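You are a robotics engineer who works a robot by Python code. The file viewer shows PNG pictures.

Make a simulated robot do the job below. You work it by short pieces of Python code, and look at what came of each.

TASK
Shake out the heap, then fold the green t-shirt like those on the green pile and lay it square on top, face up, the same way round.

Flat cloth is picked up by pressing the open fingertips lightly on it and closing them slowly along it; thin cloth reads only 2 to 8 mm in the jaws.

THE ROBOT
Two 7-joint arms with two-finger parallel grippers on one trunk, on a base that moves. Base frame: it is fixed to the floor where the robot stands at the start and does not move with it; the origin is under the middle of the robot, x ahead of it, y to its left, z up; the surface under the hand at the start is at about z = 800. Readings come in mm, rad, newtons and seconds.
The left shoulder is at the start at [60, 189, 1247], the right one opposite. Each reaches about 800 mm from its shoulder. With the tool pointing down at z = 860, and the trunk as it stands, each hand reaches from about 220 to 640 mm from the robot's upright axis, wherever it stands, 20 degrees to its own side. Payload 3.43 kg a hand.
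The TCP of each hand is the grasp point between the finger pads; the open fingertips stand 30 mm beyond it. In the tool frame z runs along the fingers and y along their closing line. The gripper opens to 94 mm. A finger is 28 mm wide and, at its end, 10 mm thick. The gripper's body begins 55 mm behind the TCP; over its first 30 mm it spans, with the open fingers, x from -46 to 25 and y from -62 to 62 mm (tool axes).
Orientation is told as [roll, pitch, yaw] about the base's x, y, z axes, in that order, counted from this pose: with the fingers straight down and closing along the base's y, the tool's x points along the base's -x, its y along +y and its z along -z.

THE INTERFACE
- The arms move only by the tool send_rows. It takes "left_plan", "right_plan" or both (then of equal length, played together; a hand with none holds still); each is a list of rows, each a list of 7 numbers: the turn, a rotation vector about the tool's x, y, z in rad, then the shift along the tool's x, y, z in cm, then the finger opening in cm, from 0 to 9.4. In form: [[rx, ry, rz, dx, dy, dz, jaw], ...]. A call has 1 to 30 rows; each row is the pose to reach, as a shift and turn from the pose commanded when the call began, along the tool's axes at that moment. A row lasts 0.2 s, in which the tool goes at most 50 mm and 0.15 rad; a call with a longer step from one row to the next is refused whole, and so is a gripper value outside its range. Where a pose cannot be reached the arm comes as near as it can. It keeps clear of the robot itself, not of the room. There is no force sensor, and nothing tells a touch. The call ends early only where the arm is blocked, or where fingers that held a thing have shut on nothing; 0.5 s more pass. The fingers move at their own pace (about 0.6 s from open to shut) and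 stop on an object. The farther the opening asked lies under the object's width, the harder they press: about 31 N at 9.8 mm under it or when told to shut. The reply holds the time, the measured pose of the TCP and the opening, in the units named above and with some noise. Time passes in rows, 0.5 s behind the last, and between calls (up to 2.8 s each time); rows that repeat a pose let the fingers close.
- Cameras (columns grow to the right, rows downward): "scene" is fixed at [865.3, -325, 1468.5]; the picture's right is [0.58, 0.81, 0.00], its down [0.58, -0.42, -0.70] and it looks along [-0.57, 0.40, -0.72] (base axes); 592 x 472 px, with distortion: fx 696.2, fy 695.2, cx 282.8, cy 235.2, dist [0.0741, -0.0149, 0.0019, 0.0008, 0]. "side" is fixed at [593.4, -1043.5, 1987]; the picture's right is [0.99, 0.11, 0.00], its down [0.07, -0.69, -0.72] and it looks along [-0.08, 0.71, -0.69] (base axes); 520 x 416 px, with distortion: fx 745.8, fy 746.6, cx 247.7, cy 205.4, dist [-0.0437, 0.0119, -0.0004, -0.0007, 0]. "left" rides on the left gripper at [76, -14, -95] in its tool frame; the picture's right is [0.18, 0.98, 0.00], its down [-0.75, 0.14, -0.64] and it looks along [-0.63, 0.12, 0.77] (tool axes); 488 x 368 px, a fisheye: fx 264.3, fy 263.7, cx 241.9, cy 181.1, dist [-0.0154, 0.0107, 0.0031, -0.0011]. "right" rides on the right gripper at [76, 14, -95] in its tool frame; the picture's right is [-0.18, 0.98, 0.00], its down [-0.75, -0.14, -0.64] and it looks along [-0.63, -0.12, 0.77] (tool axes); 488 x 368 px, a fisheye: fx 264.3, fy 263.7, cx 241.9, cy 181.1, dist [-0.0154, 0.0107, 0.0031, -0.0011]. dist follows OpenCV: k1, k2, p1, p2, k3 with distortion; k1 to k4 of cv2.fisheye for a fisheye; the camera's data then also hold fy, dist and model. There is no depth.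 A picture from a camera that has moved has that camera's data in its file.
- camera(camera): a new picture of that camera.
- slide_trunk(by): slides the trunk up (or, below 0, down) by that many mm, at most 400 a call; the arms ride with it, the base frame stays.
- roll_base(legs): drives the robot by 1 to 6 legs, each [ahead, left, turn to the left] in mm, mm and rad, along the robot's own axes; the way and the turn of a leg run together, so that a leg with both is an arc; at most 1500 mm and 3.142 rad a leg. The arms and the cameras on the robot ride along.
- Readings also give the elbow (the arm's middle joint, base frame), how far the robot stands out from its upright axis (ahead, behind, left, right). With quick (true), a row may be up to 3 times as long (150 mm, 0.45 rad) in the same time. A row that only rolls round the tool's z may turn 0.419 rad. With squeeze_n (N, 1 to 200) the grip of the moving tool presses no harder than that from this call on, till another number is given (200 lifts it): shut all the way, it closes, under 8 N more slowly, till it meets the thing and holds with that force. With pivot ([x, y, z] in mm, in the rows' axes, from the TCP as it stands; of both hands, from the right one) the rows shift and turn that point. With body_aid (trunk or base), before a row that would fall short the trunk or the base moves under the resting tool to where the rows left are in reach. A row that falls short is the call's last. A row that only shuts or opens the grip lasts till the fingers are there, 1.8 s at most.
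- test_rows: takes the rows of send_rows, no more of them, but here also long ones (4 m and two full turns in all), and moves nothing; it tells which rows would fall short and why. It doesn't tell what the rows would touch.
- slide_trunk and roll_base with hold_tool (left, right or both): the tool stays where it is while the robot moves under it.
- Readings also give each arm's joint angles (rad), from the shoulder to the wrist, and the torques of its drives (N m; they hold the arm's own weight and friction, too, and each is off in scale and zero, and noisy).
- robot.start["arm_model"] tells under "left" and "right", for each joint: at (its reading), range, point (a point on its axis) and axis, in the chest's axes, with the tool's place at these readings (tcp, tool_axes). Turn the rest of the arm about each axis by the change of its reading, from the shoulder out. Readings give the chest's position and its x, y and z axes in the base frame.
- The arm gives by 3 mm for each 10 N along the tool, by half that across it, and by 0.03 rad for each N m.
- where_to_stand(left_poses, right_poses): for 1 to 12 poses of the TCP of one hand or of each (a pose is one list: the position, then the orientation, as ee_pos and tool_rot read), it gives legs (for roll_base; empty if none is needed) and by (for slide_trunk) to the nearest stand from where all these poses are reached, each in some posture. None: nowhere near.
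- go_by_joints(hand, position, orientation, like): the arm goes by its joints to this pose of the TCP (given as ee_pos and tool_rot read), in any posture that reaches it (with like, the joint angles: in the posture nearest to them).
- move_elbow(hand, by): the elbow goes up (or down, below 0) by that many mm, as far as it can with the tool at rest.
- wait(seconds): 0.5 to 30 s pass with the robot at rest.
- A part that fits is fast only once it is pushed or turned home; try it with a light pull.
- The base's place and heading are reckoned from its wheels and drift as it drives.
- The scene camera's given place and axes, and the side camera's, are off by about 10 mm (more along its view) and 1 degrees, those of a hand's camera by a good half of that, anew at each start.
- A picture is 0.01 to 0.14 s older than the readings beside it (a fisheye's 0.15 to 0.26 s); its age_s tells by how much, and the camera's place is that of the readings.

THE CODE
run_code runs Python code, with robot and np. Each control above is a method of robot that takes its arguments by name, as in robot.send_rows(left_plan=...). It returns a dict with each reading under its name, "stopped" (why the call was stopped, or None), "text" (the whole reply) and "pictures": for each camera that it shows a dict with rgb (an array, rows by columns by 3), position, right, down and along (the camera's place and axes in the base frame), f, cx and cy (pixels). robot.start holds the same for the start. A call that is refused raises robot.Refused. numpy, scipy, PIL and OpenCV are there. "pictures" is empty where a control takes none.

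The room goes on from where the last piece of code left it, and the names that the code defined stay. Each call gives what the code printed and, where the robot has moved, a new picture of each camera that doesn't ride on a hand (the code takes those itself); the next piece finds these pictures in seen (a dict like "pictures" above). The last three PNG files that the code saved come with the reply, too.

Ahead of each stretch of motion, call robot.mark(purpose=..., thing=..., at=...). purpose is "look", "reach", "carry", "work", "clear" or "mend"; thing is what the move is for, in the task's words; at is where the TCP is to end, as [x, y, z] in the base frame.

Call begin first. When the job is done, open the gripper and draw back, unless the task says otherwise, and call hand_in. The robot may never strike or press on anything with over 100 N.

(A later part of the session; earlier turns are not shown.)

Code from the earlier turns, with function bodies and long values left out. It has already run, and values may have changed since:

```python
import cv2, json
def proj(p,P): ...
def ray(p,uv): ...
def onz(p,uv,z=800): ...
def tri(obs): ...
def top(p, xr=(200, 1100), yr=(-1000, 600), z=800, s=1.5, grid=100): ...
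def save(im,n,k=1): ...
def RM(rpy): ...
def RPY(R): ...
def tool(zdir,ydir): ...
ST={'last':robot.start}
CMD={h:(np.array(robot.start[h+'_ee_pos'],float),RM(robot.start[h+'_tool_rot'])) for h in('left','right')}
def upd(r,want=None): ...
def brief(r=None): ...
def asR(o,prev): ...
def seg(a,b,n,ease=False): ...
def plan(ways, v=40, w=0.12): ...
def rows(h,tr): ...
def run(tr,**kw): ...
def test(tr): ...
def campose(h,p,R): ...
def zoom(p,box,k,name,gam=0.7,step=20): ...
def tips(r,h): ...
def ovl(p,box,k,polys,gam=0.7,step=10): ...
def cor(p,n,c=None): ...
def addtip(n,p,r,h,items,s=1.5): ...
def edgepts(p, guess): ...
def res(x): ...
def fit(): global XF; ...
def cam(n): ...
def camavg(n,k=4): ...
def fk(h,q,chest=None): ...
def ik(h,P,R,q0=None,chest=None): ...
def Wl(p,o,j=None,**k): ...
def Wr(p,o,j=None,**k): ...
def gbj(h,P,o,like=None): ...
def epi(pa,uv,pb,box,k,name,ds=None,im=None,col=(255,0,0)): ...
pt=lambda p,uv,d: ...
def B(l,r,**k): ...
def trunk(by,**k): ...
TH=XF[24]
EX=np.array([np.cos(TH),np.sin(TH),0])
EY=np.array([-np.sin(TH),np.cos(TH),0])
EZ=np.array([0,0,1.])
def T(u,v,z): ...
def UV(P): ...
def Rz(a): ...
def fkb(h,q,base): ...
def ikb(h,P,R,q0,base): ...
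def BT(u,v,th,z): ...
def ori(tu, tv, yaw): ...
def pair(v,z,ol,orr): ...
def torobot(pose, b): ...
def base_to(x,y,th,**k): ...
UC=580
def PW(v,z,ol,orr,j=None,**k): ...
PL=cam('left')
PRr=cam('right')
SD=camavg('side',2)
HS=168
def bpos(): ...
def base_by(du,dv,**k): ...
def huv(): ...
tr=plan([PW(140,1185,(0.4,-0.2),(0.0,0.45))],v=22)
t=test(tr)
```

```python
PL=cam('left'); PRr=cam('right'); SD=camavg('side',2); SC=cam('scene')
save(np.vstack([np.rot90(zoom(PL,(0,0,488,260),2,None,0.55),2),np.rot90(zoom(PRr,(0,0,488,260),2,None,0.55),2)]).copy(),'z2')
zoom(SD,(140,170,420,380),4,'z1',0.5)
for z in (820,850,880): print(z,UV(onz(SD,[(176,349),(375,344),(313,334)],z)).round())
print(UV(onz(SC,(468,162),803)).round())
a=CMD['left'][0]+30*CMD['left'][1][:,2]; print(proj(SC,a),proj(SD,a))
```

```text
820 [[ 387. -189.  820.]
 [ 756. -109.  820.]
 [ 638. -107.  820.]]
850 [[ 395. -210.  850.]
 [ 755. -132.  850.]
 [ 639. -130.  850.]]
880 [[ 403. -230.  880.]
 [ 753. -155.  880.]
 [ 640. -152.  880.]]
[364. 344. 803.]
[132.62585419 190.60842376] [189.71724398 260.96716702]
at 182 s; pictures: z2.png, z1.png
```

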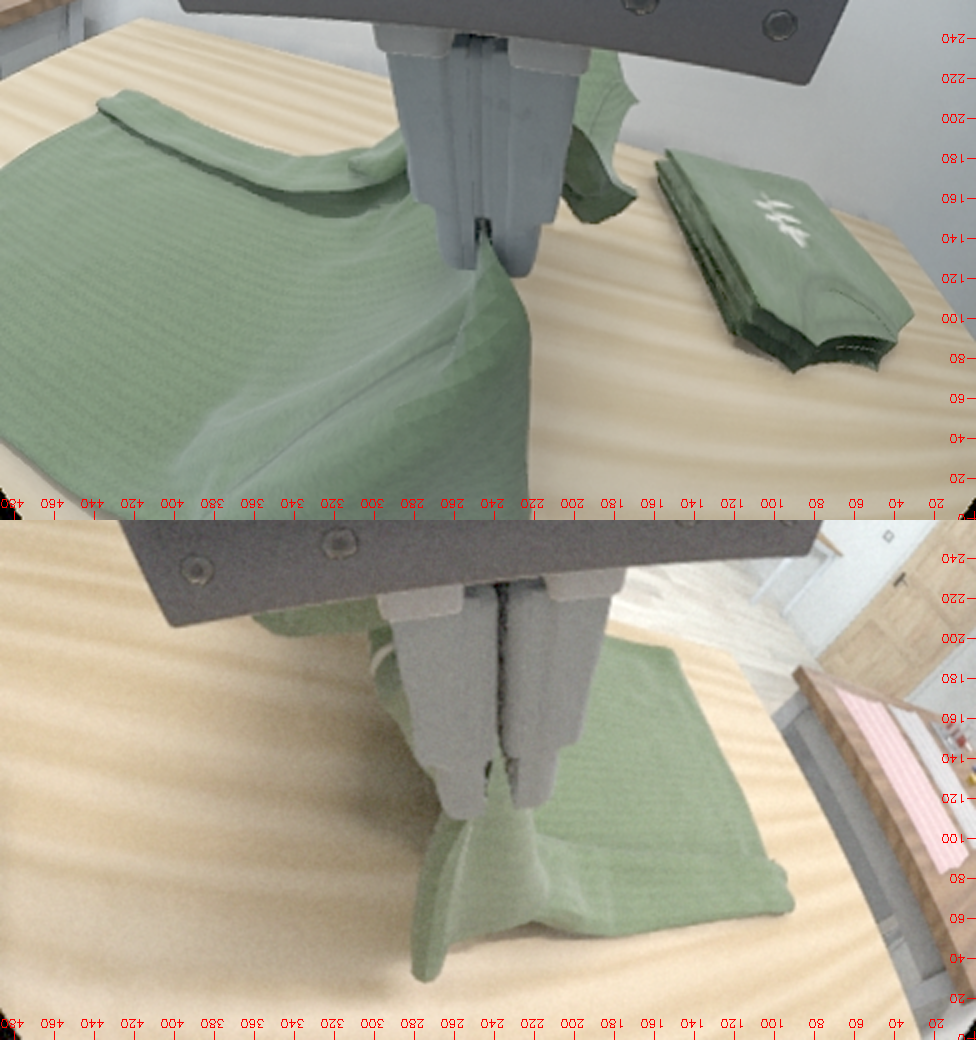

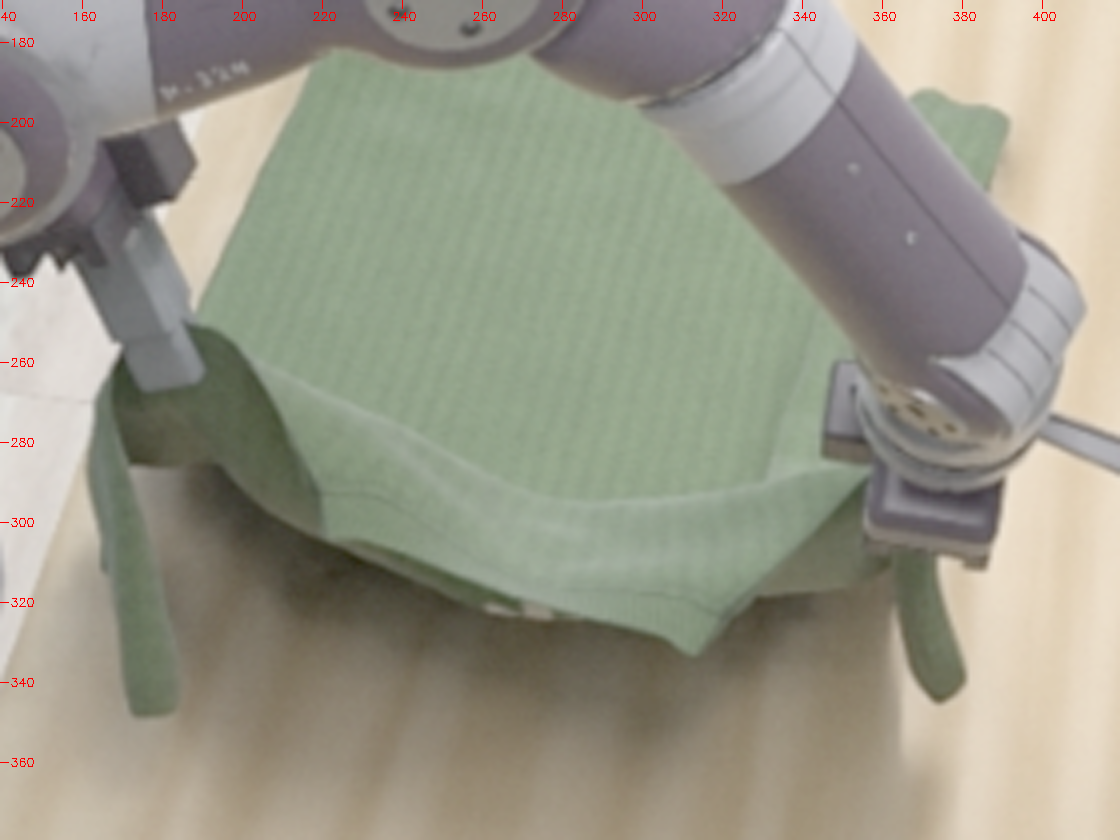

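```python
def G2(n,f,ol,orr,j=None,**k):
    Rl_=ori(*ol,0); Rr_=ori(*orr,np.pi)
    return B((T(n[0],n[1],798+n[2])-19*Rl_[:,2],Rl_,j),(T(f[0],f[1],798+f[2])-19*Rr_[:,2],Rr_,j),**k)
r=base_by(0,-140,hold_tool='both'); huv()
ws=[G2((440,-185,190),(772,-185,222),(0.35,-0.25),(0.0,0.42)),
    G2((495,-245,115),(812,-245,205),(0.3,-0.3),(0.05,0.4)),
    G2((450,-290,85),(780,-290,135),(0.2,-0.35),(0.1,0.4)),
    G2((410,-295,55),(748,-295,65),(0.15,-0.35),(0.1,0.4)),
    G2((402,-272,22),(748,-272,22),(0.15,-0.35),(0.1,0.4))]
tr=plan(ws,v=20); t=test(tr)
print([int(np.linalg.norm(a[0]+19*a[1][:,2]-b[0]-19*b[1][:,2])) for a,b in zip(tr['left'],tr['right'])])
if 'every row' in t['text']:
    r=run(tr); huv(); brief()
    PL=cam('left'); PRr=cam('right')
    save(np.vstack([np.rot90(zoom(PL,(0,0,488,260),2,None,0.55),2),np.rot90(zoom(PRr,(0,0,488,260),2,None,0.55),2)]).copy(),'z2')
```

```text
L [ 412. -143. 1035.] R [ 749. -151. 1037.] base [ 165.98 -545.88    1.44] w 2.5 6.5
22 rows: every row is in reach
[336, 335, 334, 333, 332, 331, 330, 329, 329, 329, 329, 330, 331, 332, 333, 334, 335, 336, 338, 340, 343, 345]
L [ 402. -272.  820.] R [ 748. -272.  820.] base [ 166.07 -545.77    1.44] w 2.5 6.5
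t 193.6 stopped None
  left [377.7, -301.8, 839.4] [-0.354, -0.147, -0.057] w 2.5 q [-0.838, 1.33, 0.202, 1.154, -2.484, -0.642, 1.967]
  right [720.8, -339.2, 836.8] [-0.398, 0.089, 3.039] w 6.5 q [1.04, 0.946, 0.857, 1.009, -1.801, -0.335, -0.885]
  base [119.6, -557.8, 1.357] chest [122.8, -558.6, 1248.2]
at 194 s; pictures: scene, side, z2.png
```

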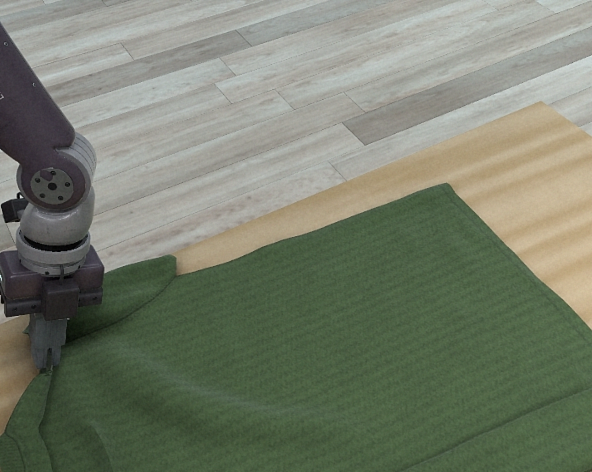

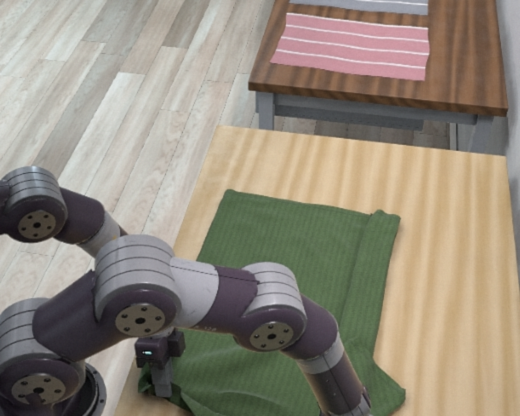

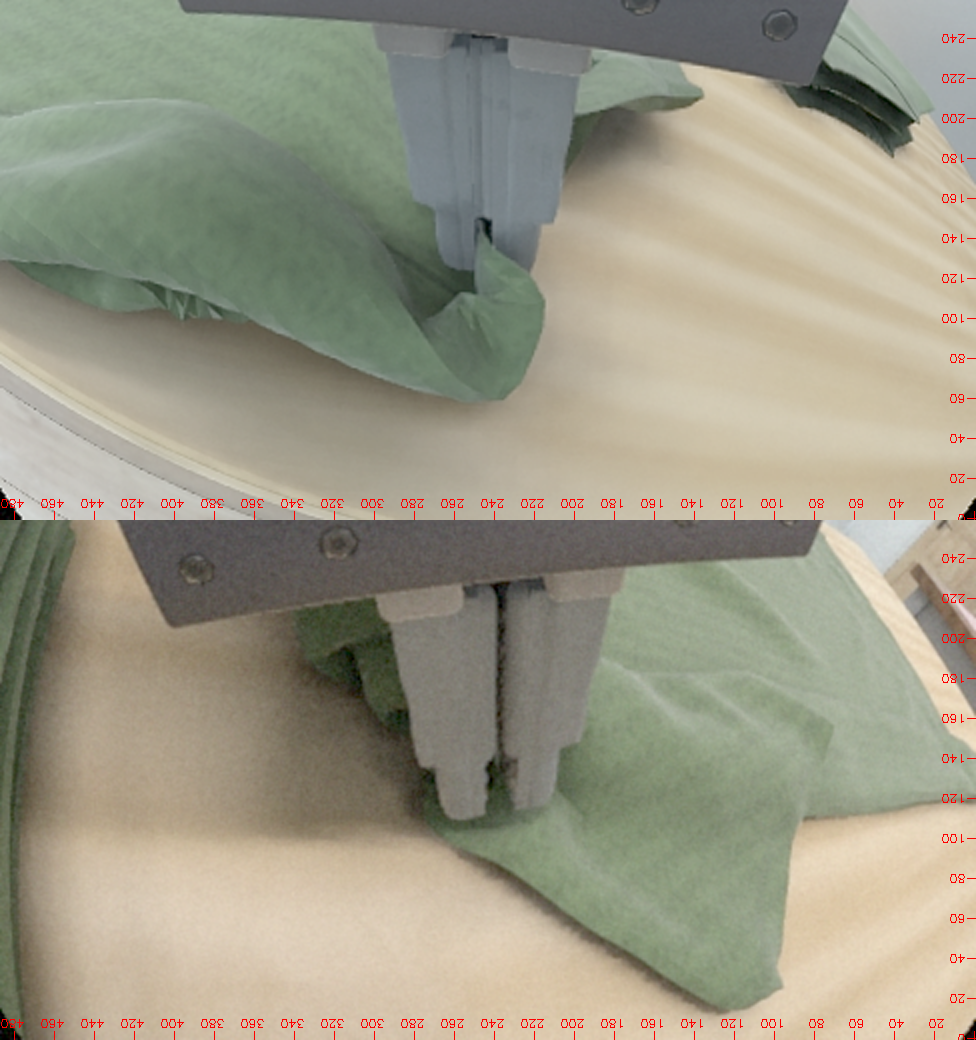

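```python
robot.mark(purpose='clear',thing='green t-shirt',at=list(map(float,T(748,-272,1080))))
ws=[B((None,None,3.0),(None,None,3.0)),
    G2((402,-276,70),(748,-276,70),(0.15,-0.35),(0.1,0.4),3.0,v=25),
    G2((410,-250,280),(740,-250,280),(0.15,-0.35),(0.1,0.45),6.0)]
tr=plan(ws,v=35); t=test(tr)
r=run(tr); huv(); brief()
PL=camavg('left',2); PRr=camavg('right',3)
save(np.vstack([np.rot90(zoom(PL,(0,0,488,260),2,None,0.55),2),np.rot90(zoom(PRr,(0,0,488,260),2,None,0.55),2)]).copy(),'z2')
```

```text
10 rows: every row is in reach
L [ 410. -250. 1078.] R [ 740. -250. 1078.] base [ 165.97 -545.78    1.44] w 59.8 59.9
t 202.0 stopped None
  left [386.2, -281.0, 1096.7] [-0.345, -0.145, -0.061] w 59.8 q [-0.813, 0.784, 0.072, 1.426, -2.702, -0.991, 2.243]
  right [714.0, -318.0, 1095.0] [-0.447, 0.091, 3.039] w 59.9 q [1.007, 0.405, 0.426, 1.669, -2.318, -0.501, -0.271]
  base [119.5, -557.8, 1.357] chest [121.9, -558.3, 1248.1]
at 202 s; pictures: scene, side, z2.png
```

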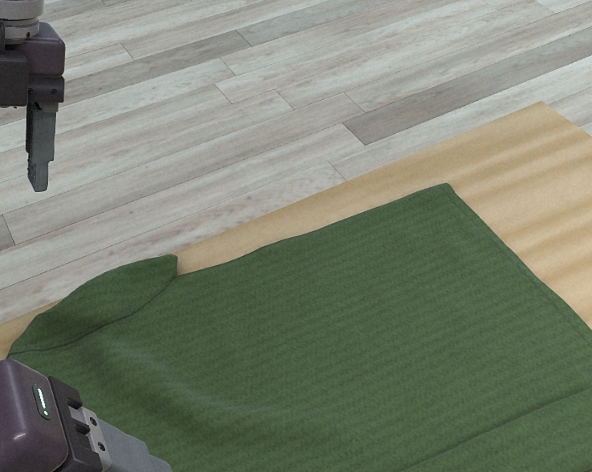

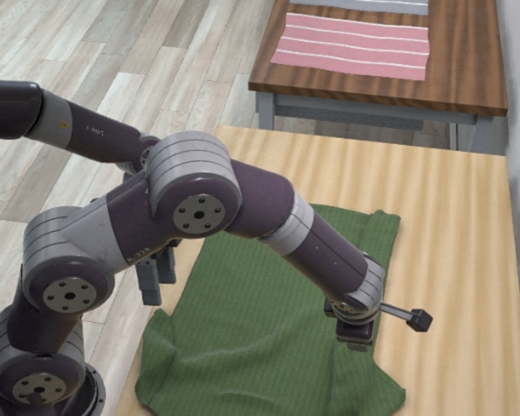

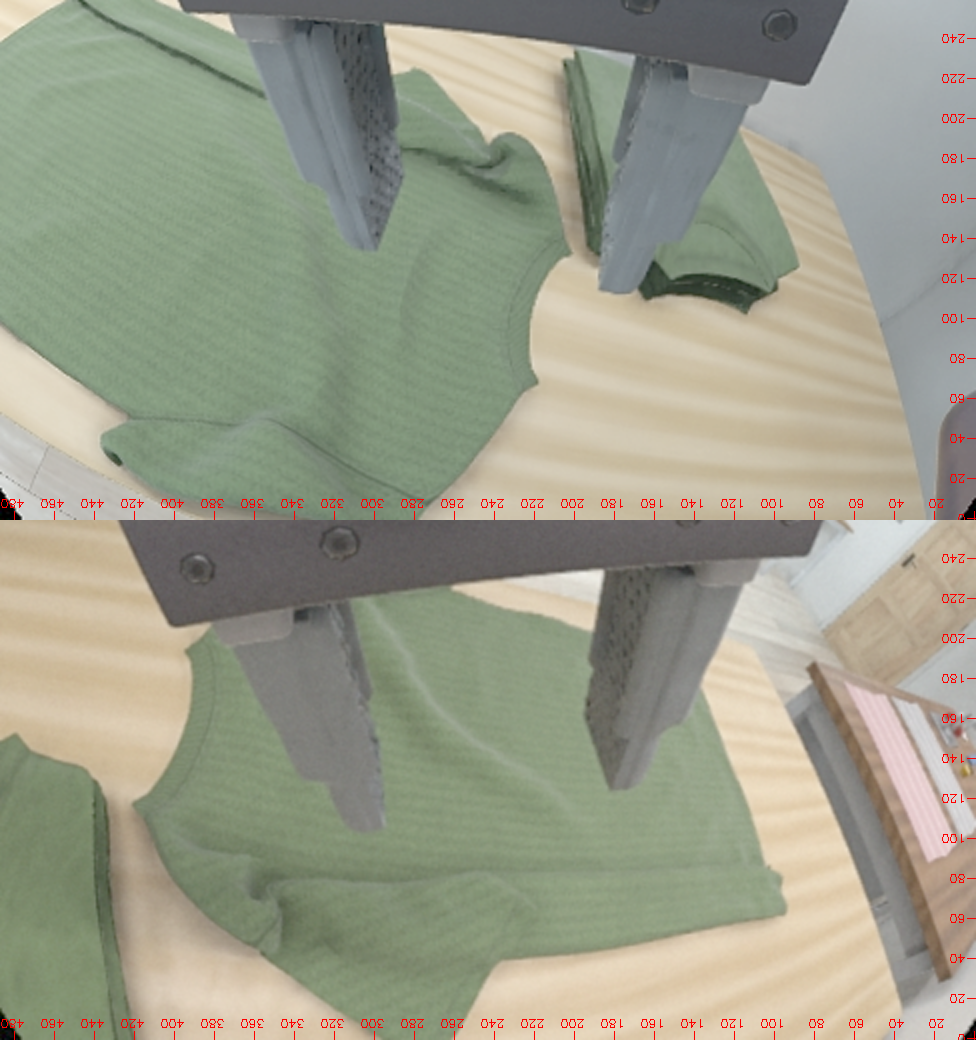

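```python
def topT(p,ur=(230,1000),vr=(-480,480),z=803,s=1.0,grid=50,gam=0.6):
    us=np.arange(ur[1],ur[0],-s); vs=np.arange(vr[1],vr[0],-s); U,V_=np.meshgrid(us,vs,indexing='ij')
    uv=proj(p,U[...,None]*EX+V_[...,None]*EY+z*EZ).astype(np.float32)
    im=cv2.remap((255*(p['rgb']/255.)**gam).astype(np.uint8),uv[...,0],uv[...,1],cv2.INTER_CUBIC); ov=im.copy()
    R_=[(x,int((ur[1]-x)/s)) for x in range(int(np.ceil(ur[0]/grid)*grid),int(ur[1])+1,grid)]; C_=[(y,int((vr[1]-y)/s)) for y in range(int(np.ceil(vr[0]/grid)*grid),int(vr[1])+1,grid)]
    for x,r in R_: cv2.line(ov,(0,r),(im.shape[1],r),(255,255,255),1)
    for y,c in C_: cv2.line(ov,(c,0),(c,im.shape[0]),(255,255,255),1)
    im=cv2.addWeighted(ov,0.2,im,0.8,0)
    for x,r in R_: cv2.putText(im,str(x),(2,r+4),0,0.4,(255,0,0),1)
    for y,c in C_: cv2.putText(im,str(y),(c-12,12),0,0.4,(0,0,255),1)
    return im
SD=camavg('side',3); SC=camavg('scene',2)
save(np.vstack([topT(SD,ur=(250,900)),topT(SC,ur=(250,900))]),'z1'); save(np.vstack([topT(PL,ur=(250,1000),vr=(-750,450)),topT(PRr,ur=(450,1000),vr=(-750,450))]),'z2')
zoom(SD,(120,180,420,416),4,'z3',0.55)
```

```text
at 202 s; pictures: z1.png, z2.png, z3.png
```

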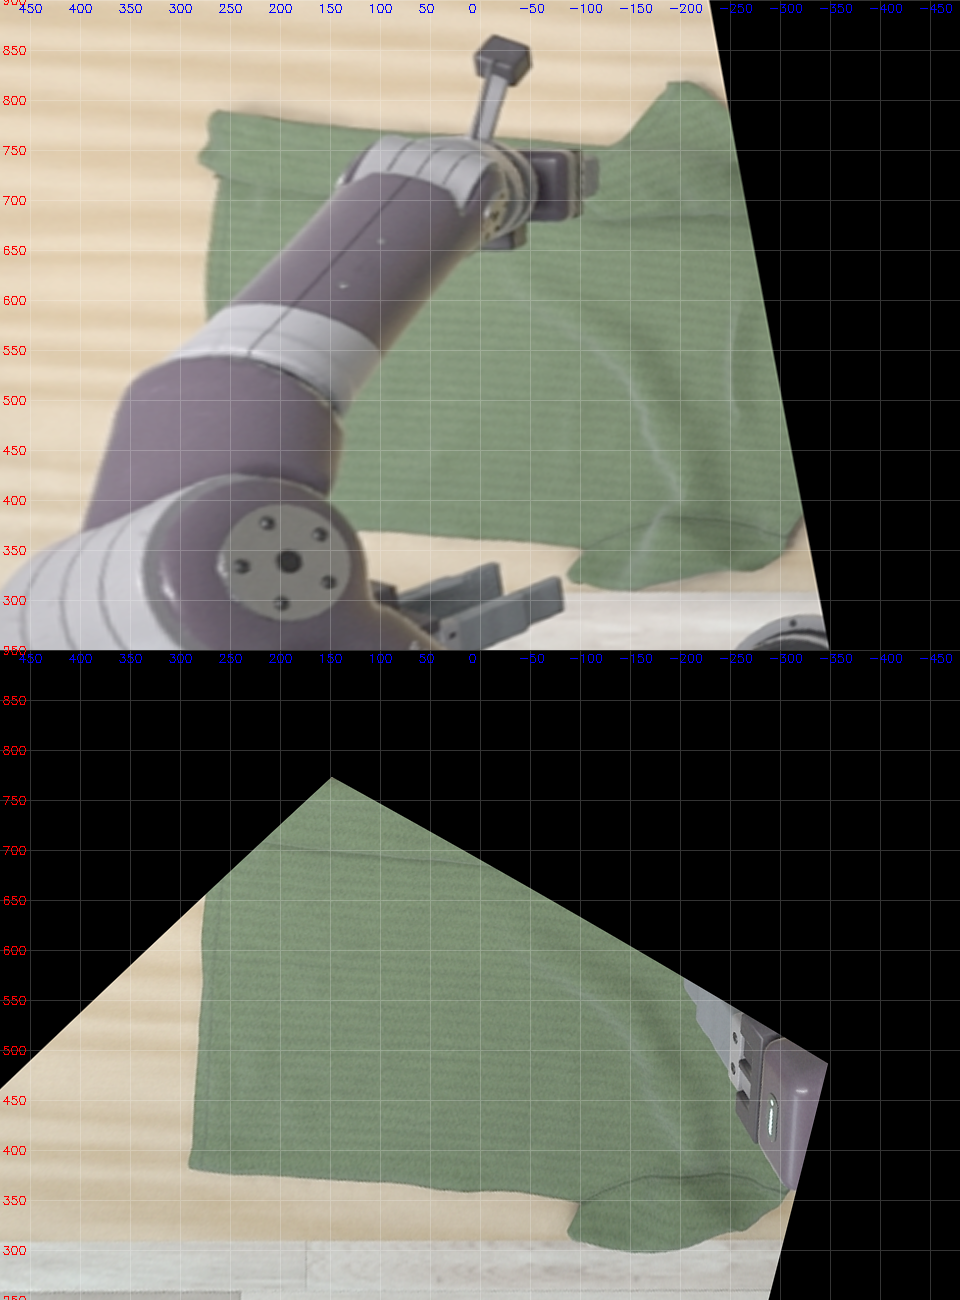

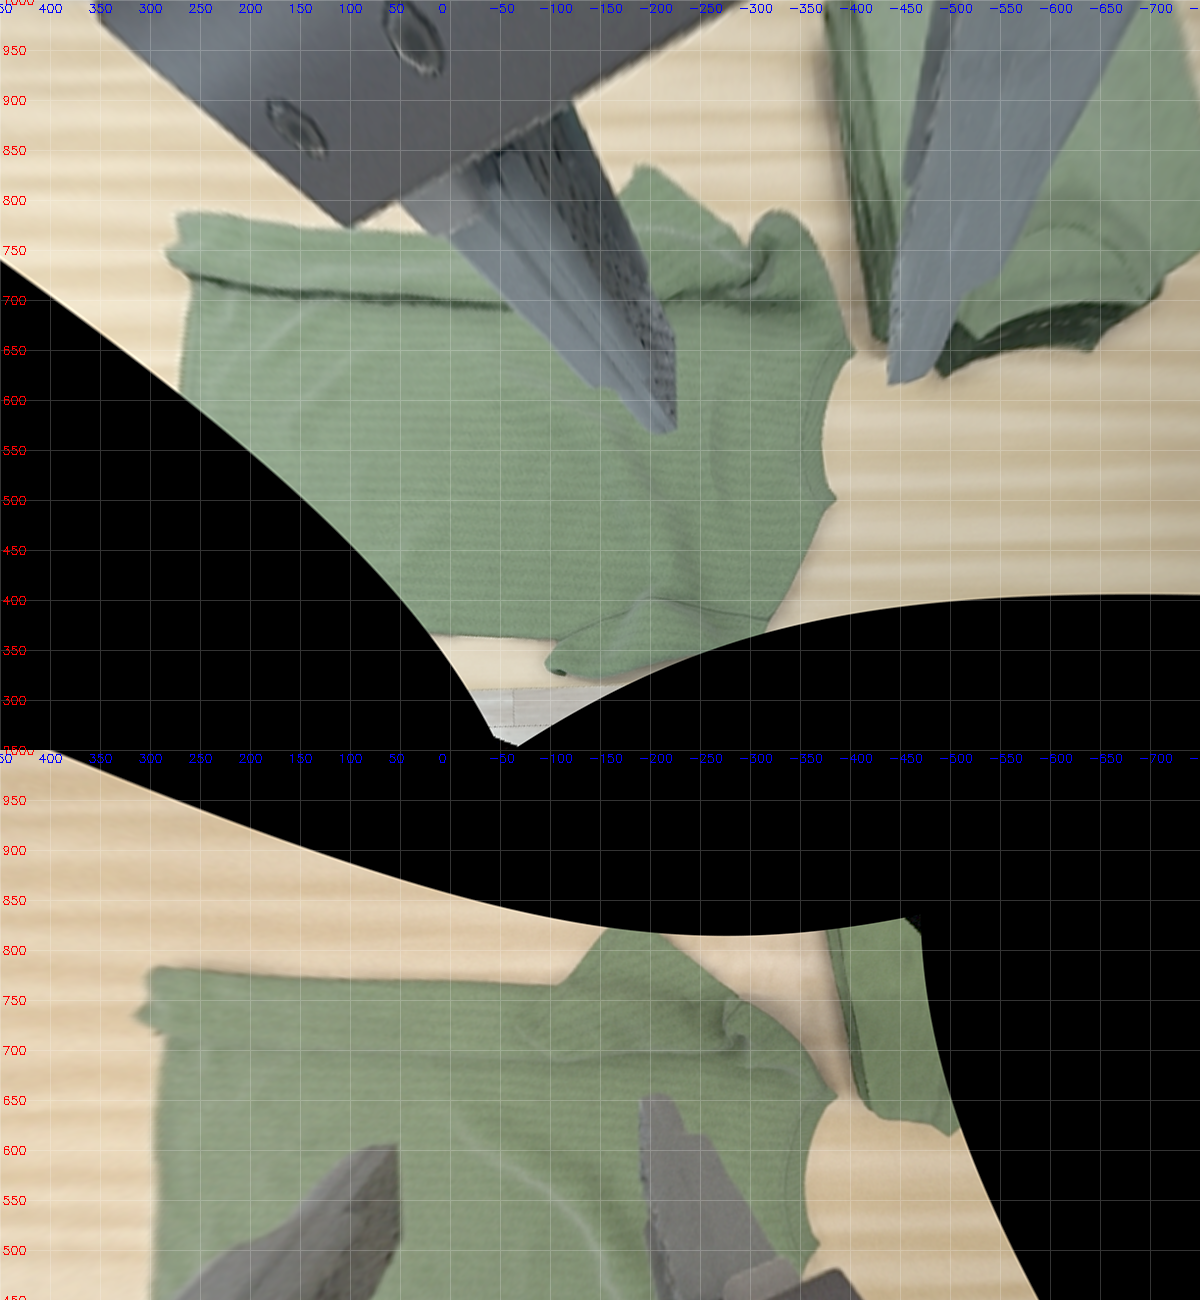

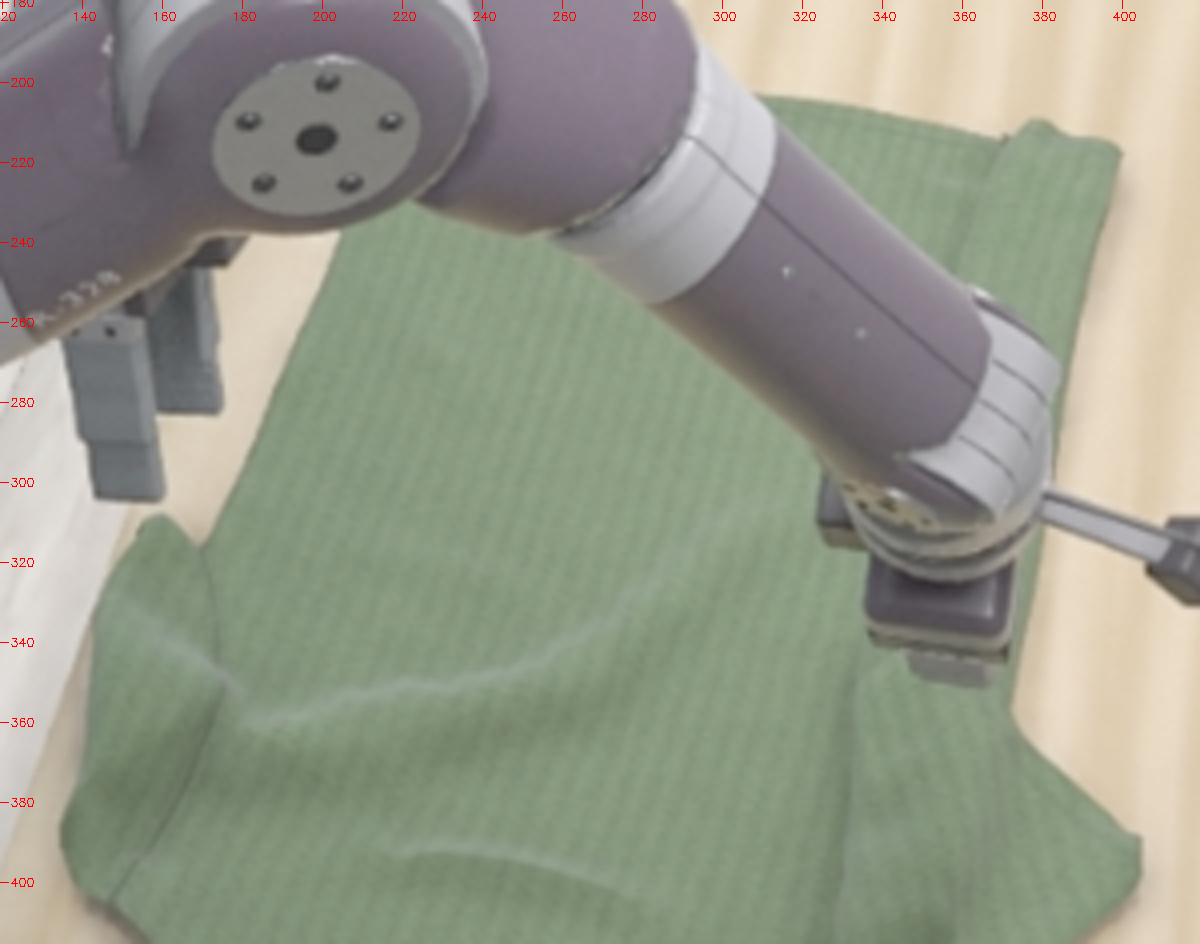

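```python
robot.mark(purpose='reach',thing='near side of the green t-shirt',at=list(map(float,T(390,260,960))))
r=base_to(*BT(50,40,0,0)[:3]); huv()
def bnow(): n=ST['last']['robot x, y, heading']; return (n[0],n[1],n[2],ST['last']['chest position'][2])
Pl=T(390,290,1000); Pr=T(335,-215,1000)
Ol=ori(0,0,-np.pi/2); Or=ori(0,0,np.pi/2)
a=ikb('left',Pl,Ol,[0.2,0.3,0.6,1.8,0,0.4,1.4],bnow()); c=ikb('right',Pr,Or,[0.2,0.2,0.8,1.9,0,0.3,1.4],bnow()); print(a,c)
if a[1]<1 and c[1]<1:
    gbj('right',Pr,Or,c[0]); gbj('left',Pl,Ol,a[0]); brief()
    SD=camavg('side',3); SC=camavg('scene',2); PL=camavg('left',2); PRr=camavg('right',3)
    save(np.vstack([topT(SD,ur=(250,900)),topT(SC,ur=(250,900))]),'z1'); save(np.vstack([topT(PL,ur=(250,900)),topT(PRr,ur=(250,900))]),'z2')
```

```text
!! t: 208.9
left_ee_pos: [360.0, -251.7, 1095.9]
left_tool_rot: [-0.349, -0.143, -0.716]
left_width: 59.8
left_joint angles: [-0.813, 0.787, 0.072, 1.424, -2.7, -0.995, 2.241]
left_joint torques: [-0.5, -21.03, -9.79, -3.09, 0.39, -0.13, 0.22]
left_elbow: [155.9, -155.1, 1438.0]
right_ee_pos: [597.9, -480.3, 1094.4]
right_tool_rot: [-0.448, 0.089, 2.384]
right_width: 59.9
right_joint angles: [1.007, 0.405, 0.426, 1.667, -2.316, -0.503, -0.274]
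right_joint torques: [0.14, -11.6, -9.03, -4.62, 0.3, -
L [ 378. -227. 1078.] R [ 642. -423. 1077.] base [   5.73 -312.93    0.79] w 59.8 59.9
(array([ 0.04,  1.22, -0.22,  1.55,  0.89,  0.28,  2.97]), 83.7, 0.468, 489) (array([-0.1 ,  0.44,  0.38,  2.32, -1.04, -0.  ,  0.36]), 0.0, 0.0, 245)
at 209 s; pictures: scene, side
```

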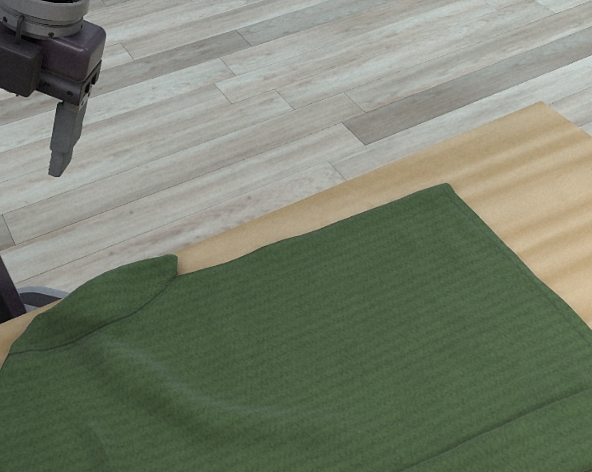

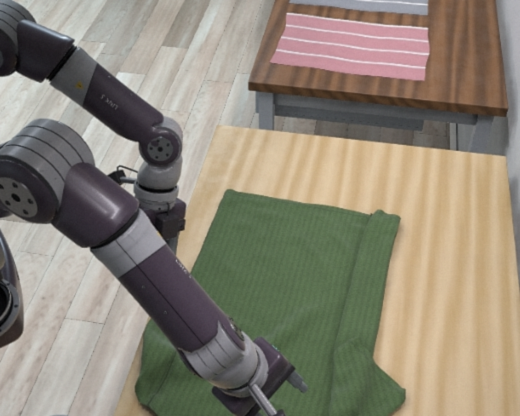

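```python
print(ST['last']['stopped']); print(ST['last']['text'][500:])
PL=cam('left'); PRr=cam('right')
save(np.vstack([np.rot90(zoom(PL,(0,0,488,368),2,None,0.55),2),np.rot90(zoom(PRr,(0,0,488,260),2,None,0.55),2)]).copy(),'z2')
```

```text
stopped in leg 1: the robot was blocked (the scanner: something stands in the base's way); the commanded pose is now the measured one
0.08, -0.01]
right_elbow: [341.1, -476.0, 1476.1]
trunk travel left (down, up): [-821.0, 169.0]
robot x, y, heading: [-20.6, -312.3, 0.706]
stands out: [460.0, 260.0, 280.0, 630.0]
chest position: [-17.8, -310.9, 1248.2]
chest axes: [[0.7624, 0.6471, -0.0012], [-0.647, 0.7624, 0.002], [0.0022, -0.0008, 1.0]]
stopped in leg 1: the robot was blocked (the scanner: something stands in the base's way); the commanded pose is now the measured one
at 209 s; pictures: z2.png
```

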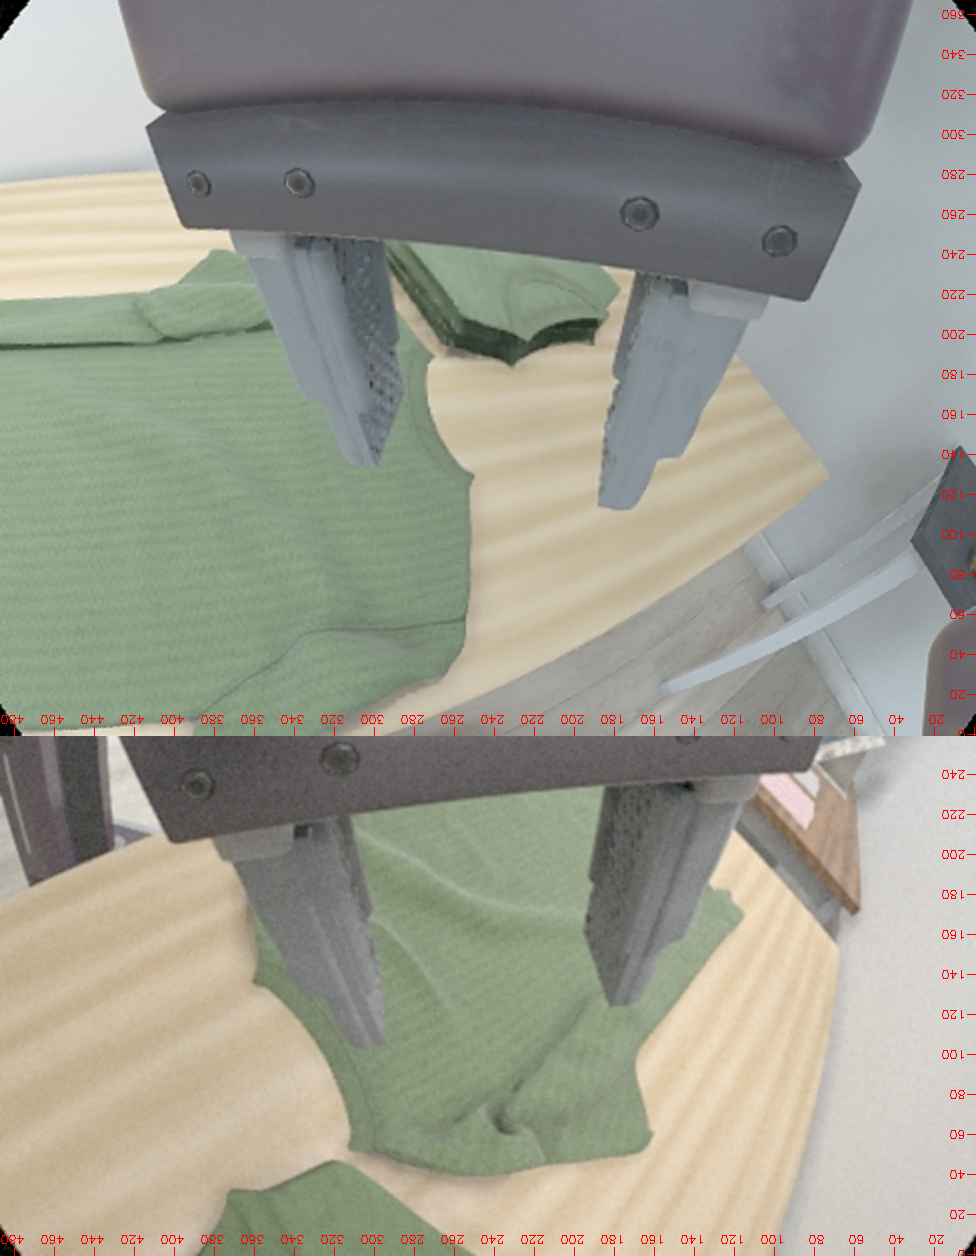

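```python
def base_path(ts,**k):
    n=list(ST['last']['robot x, y, heading']); n0=list(n); legs=[]
    for x,y,th in ts:
        d=(Rz(-n[2])@[x-n[0],y-n[1],0])[:2]; f=th-n[2]
        if abs(f)>1e-4: d=np.linalg.solve(np.array([[np.sin(f)/f,-(1-np.cos(f))/f],[(1-np.cos(f))/f,np.sin(f)/f]]),d)
        legs.append([float(d[0]),float(d[1]),float(f)]); n=[x,y,th]
    r=robot.roll_base(legs=legs,**k); m=r['robot x, y, heading']; Q=Rz(m[2]-n0[2])
    upd(r,{h:(CMD[h] if k.get('hold_tool') in(h,'both') else (np.array([m[0],m[1],0])+Q@(CMD[h][0]-[n0[0],n0[1],0]),Q@CMD[h][1])) for h in CMD})
    if r['stopped']: print('!!',r['stopped'])
    return r
robot.mark(purpose='reach',thing='near side of the green t-shirt',at=list(map(float,T(390,260,960))))
r=base_path([BT(125,-200,bpos()[2],0)[:3],BT(70,40,0,0)[:3]]); huv()
a=ikb('left',Pl,Ol,[0.2,0.3,0.6,1.8,0,0.4,1.4],bnow()); c=ikb('right',Pr,Or,[0.2,0.2,0.8,1.9,0,0.3,1.4],bnow()); print(a,c); brief()
```

```text
L [ 388. -168. 1078.] R [ 426. -495. 1077.] base [ 7.049e+01  4.468e+01 -3.000e-02] w 59.8 59.9
(array([ 0.25,  0.69, -0.02,  2.48,  1.55, -0.  ,  2.94]), 0.1, 0.0, 264) (array([ 0.29,  0.26,  0.63,  2.25,  1.5 , -0.  ,  2.9 ]), 0.0, 0.0, 224)
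t 212.6 stopped None
  left [377.2, -198.0, 1095.5] [-0.349, -0.142, -1.534] w 59.8 q [-0.813, 0.787, 0.072, 1.422, -2.702, -0.995, 2.243]
  right [372.7, -527.9, 1093.5] [-0.448, 0.087, 1.565] w 59.9 q [1.009, 0.407, 0.426, 1.667, -2.316, -0.503, -0.274]
  base [74.0, 38.6, -0.111] chest [75.6, 37.9, 1248.3]
at 213 s; pictures: scene, side
```

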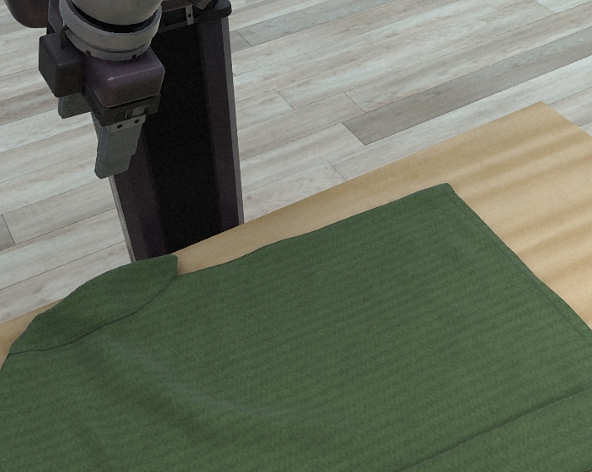

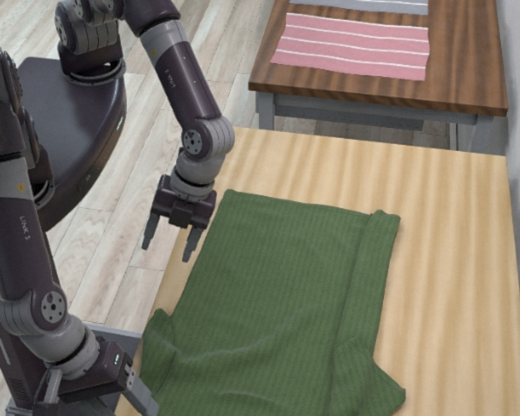

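```python
Pl=T(395,275,960); Pr=T(345,-200,960)
a=ikb('left',Pl,Ol,[0.2,0.3,0.8,1.7,0,0.3,-1.7],bnow()); c=ikb('right',Pr,Or,[0.2,0.2,1.0,1.7,0,0.2,-1.8],bnow()); print(a,c)
if a[1]<1 and c[1]<1 and abs(a[0][4])<0.3 and abs(c[0][4])<0.3:
    gbj('left',Pl,Ol,a[0]); gbj('right',Pr,Or,c[0]); brief()
    SD=camavg('side',3); SC=camavg('scene',2); PL=camavg('left',2); PRr=camavg('right',3)
    save(np.vstack([topT(SD,ur=(250,900)),topT(SC,ur=(250,900))]),'z1'); save(np.vstack([topT(PL,ur=(250,900)),topT(PRr,ur=(250,900))]),'z2')
```

```text
(array([ 0.19,  0.25,  0.94,  1.85, -0.  ,  0.11, -1.73]), 0.0, 0.0, 275) (array([ 0.22,  0.09,  1.1 ,  1.89, -0.  ,  0.06, -1.81]), 0.0, 0.0, 240)
t 219.2 stopped None
  left [417.6, 240.9, 959.9] [-0.003, 0.0, -1.653] w 59.8 q [0.185, 0.258, 0.89, 1.89, -0.007, 0.103, -1.716]
  right [327.3, -227.3, 960.1] [0.005, 0.002, 1.485] w 59.9 q [0.22, 0.202, 0.93, 2.004, -0.251, 0.009, -1.569]
  base [74.0, 38.5, -0.111] chest [76.2, 41.6, 1244.2]
at 219 s; pictures: scene, side, z1.png, z2.png
```

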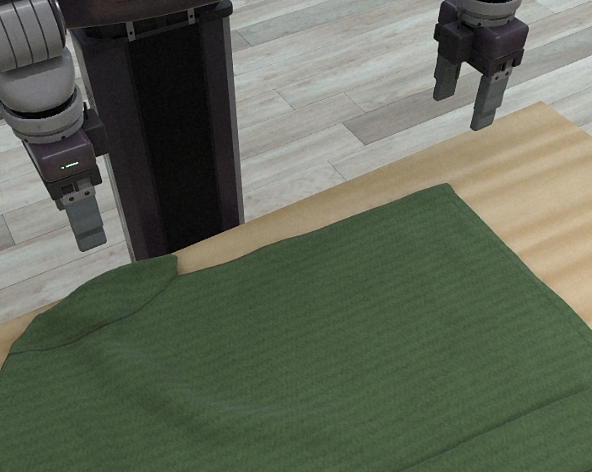

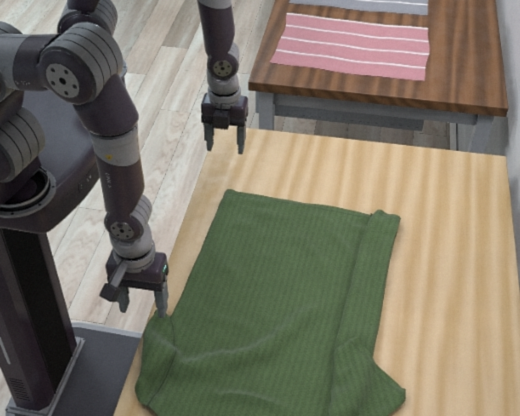

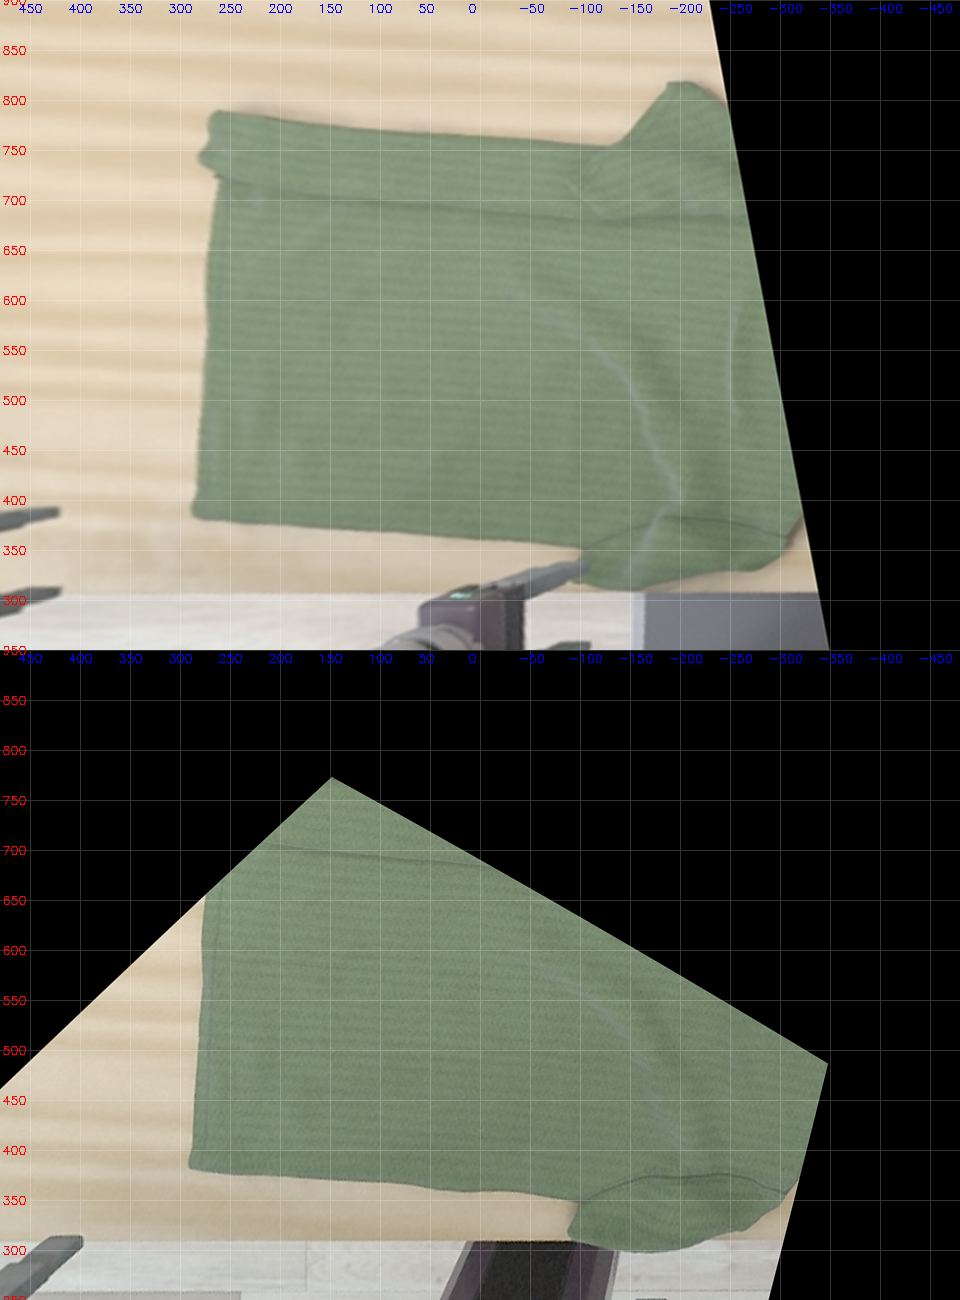

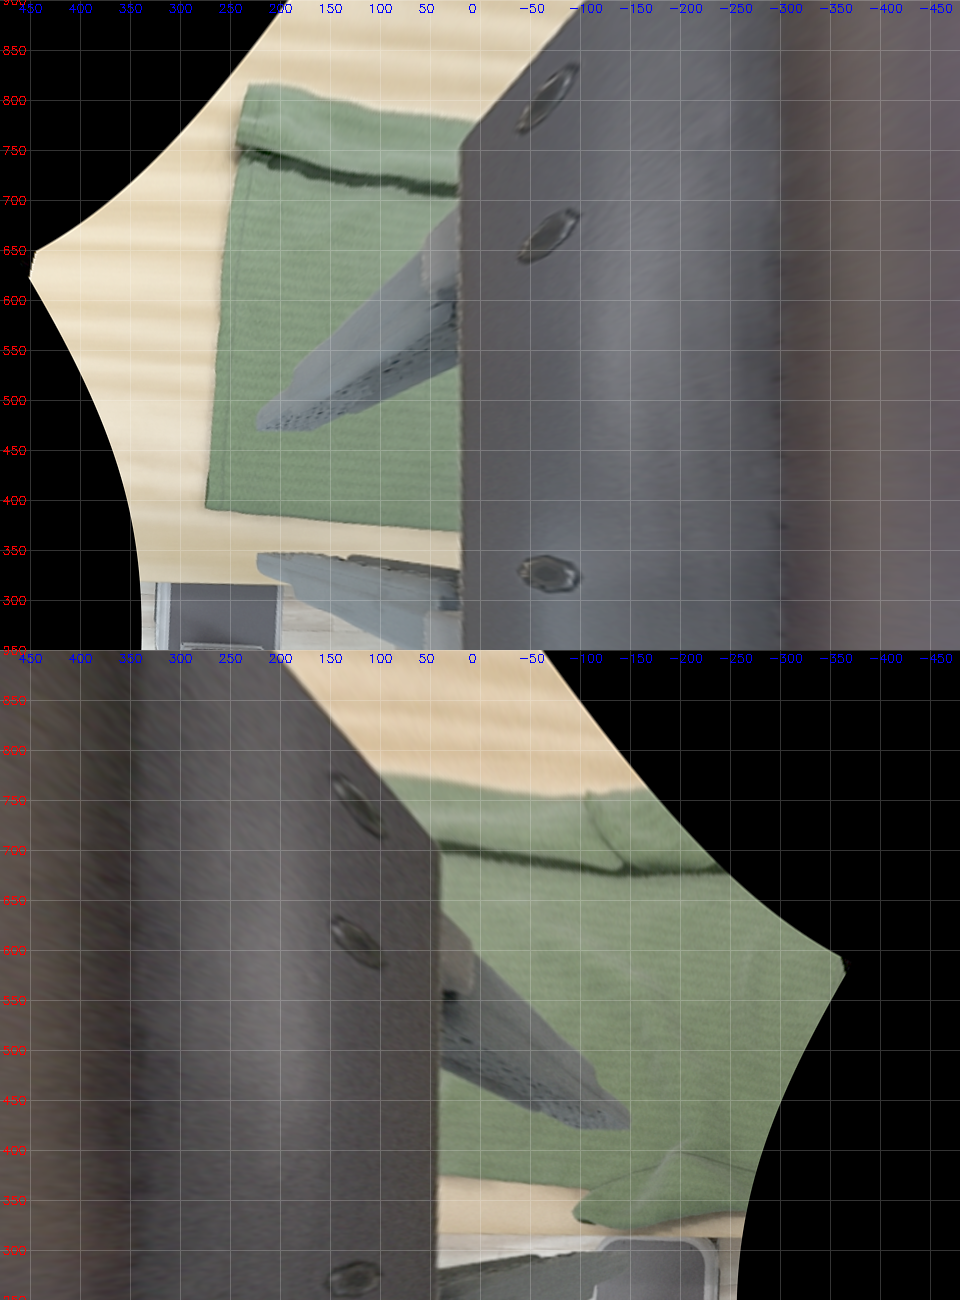

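```python
rr=ST['last']
a=ovl(SC,(420,60,510,140),6,tips(rr,'left')); b=ovl(SC,(50,190,140,270),6,tips(rr,'right'))
c=ovl(SD,(192,110,260,170),8,tips(rr,'left'))[:,:540]; d=ovl(SD,(108,270,176,330),8,tips(rr,'right'))[:,:540]
save(np.vstack([np.hstack([a,b]),np.hstack([c,d])]),'z1')
u_=proj(PL,T(770,240,810)); print(u_)
save(zoom(PL,(380,60,488,200),8,None,0.5,10),'z2')
zoom(SD,(340,195,420,260),12,'z3',0.5,10)
```

```text
[471.16630833 171.7999602 ]
at 219 s; pictures: z1.png, z2.png, z3.png
```

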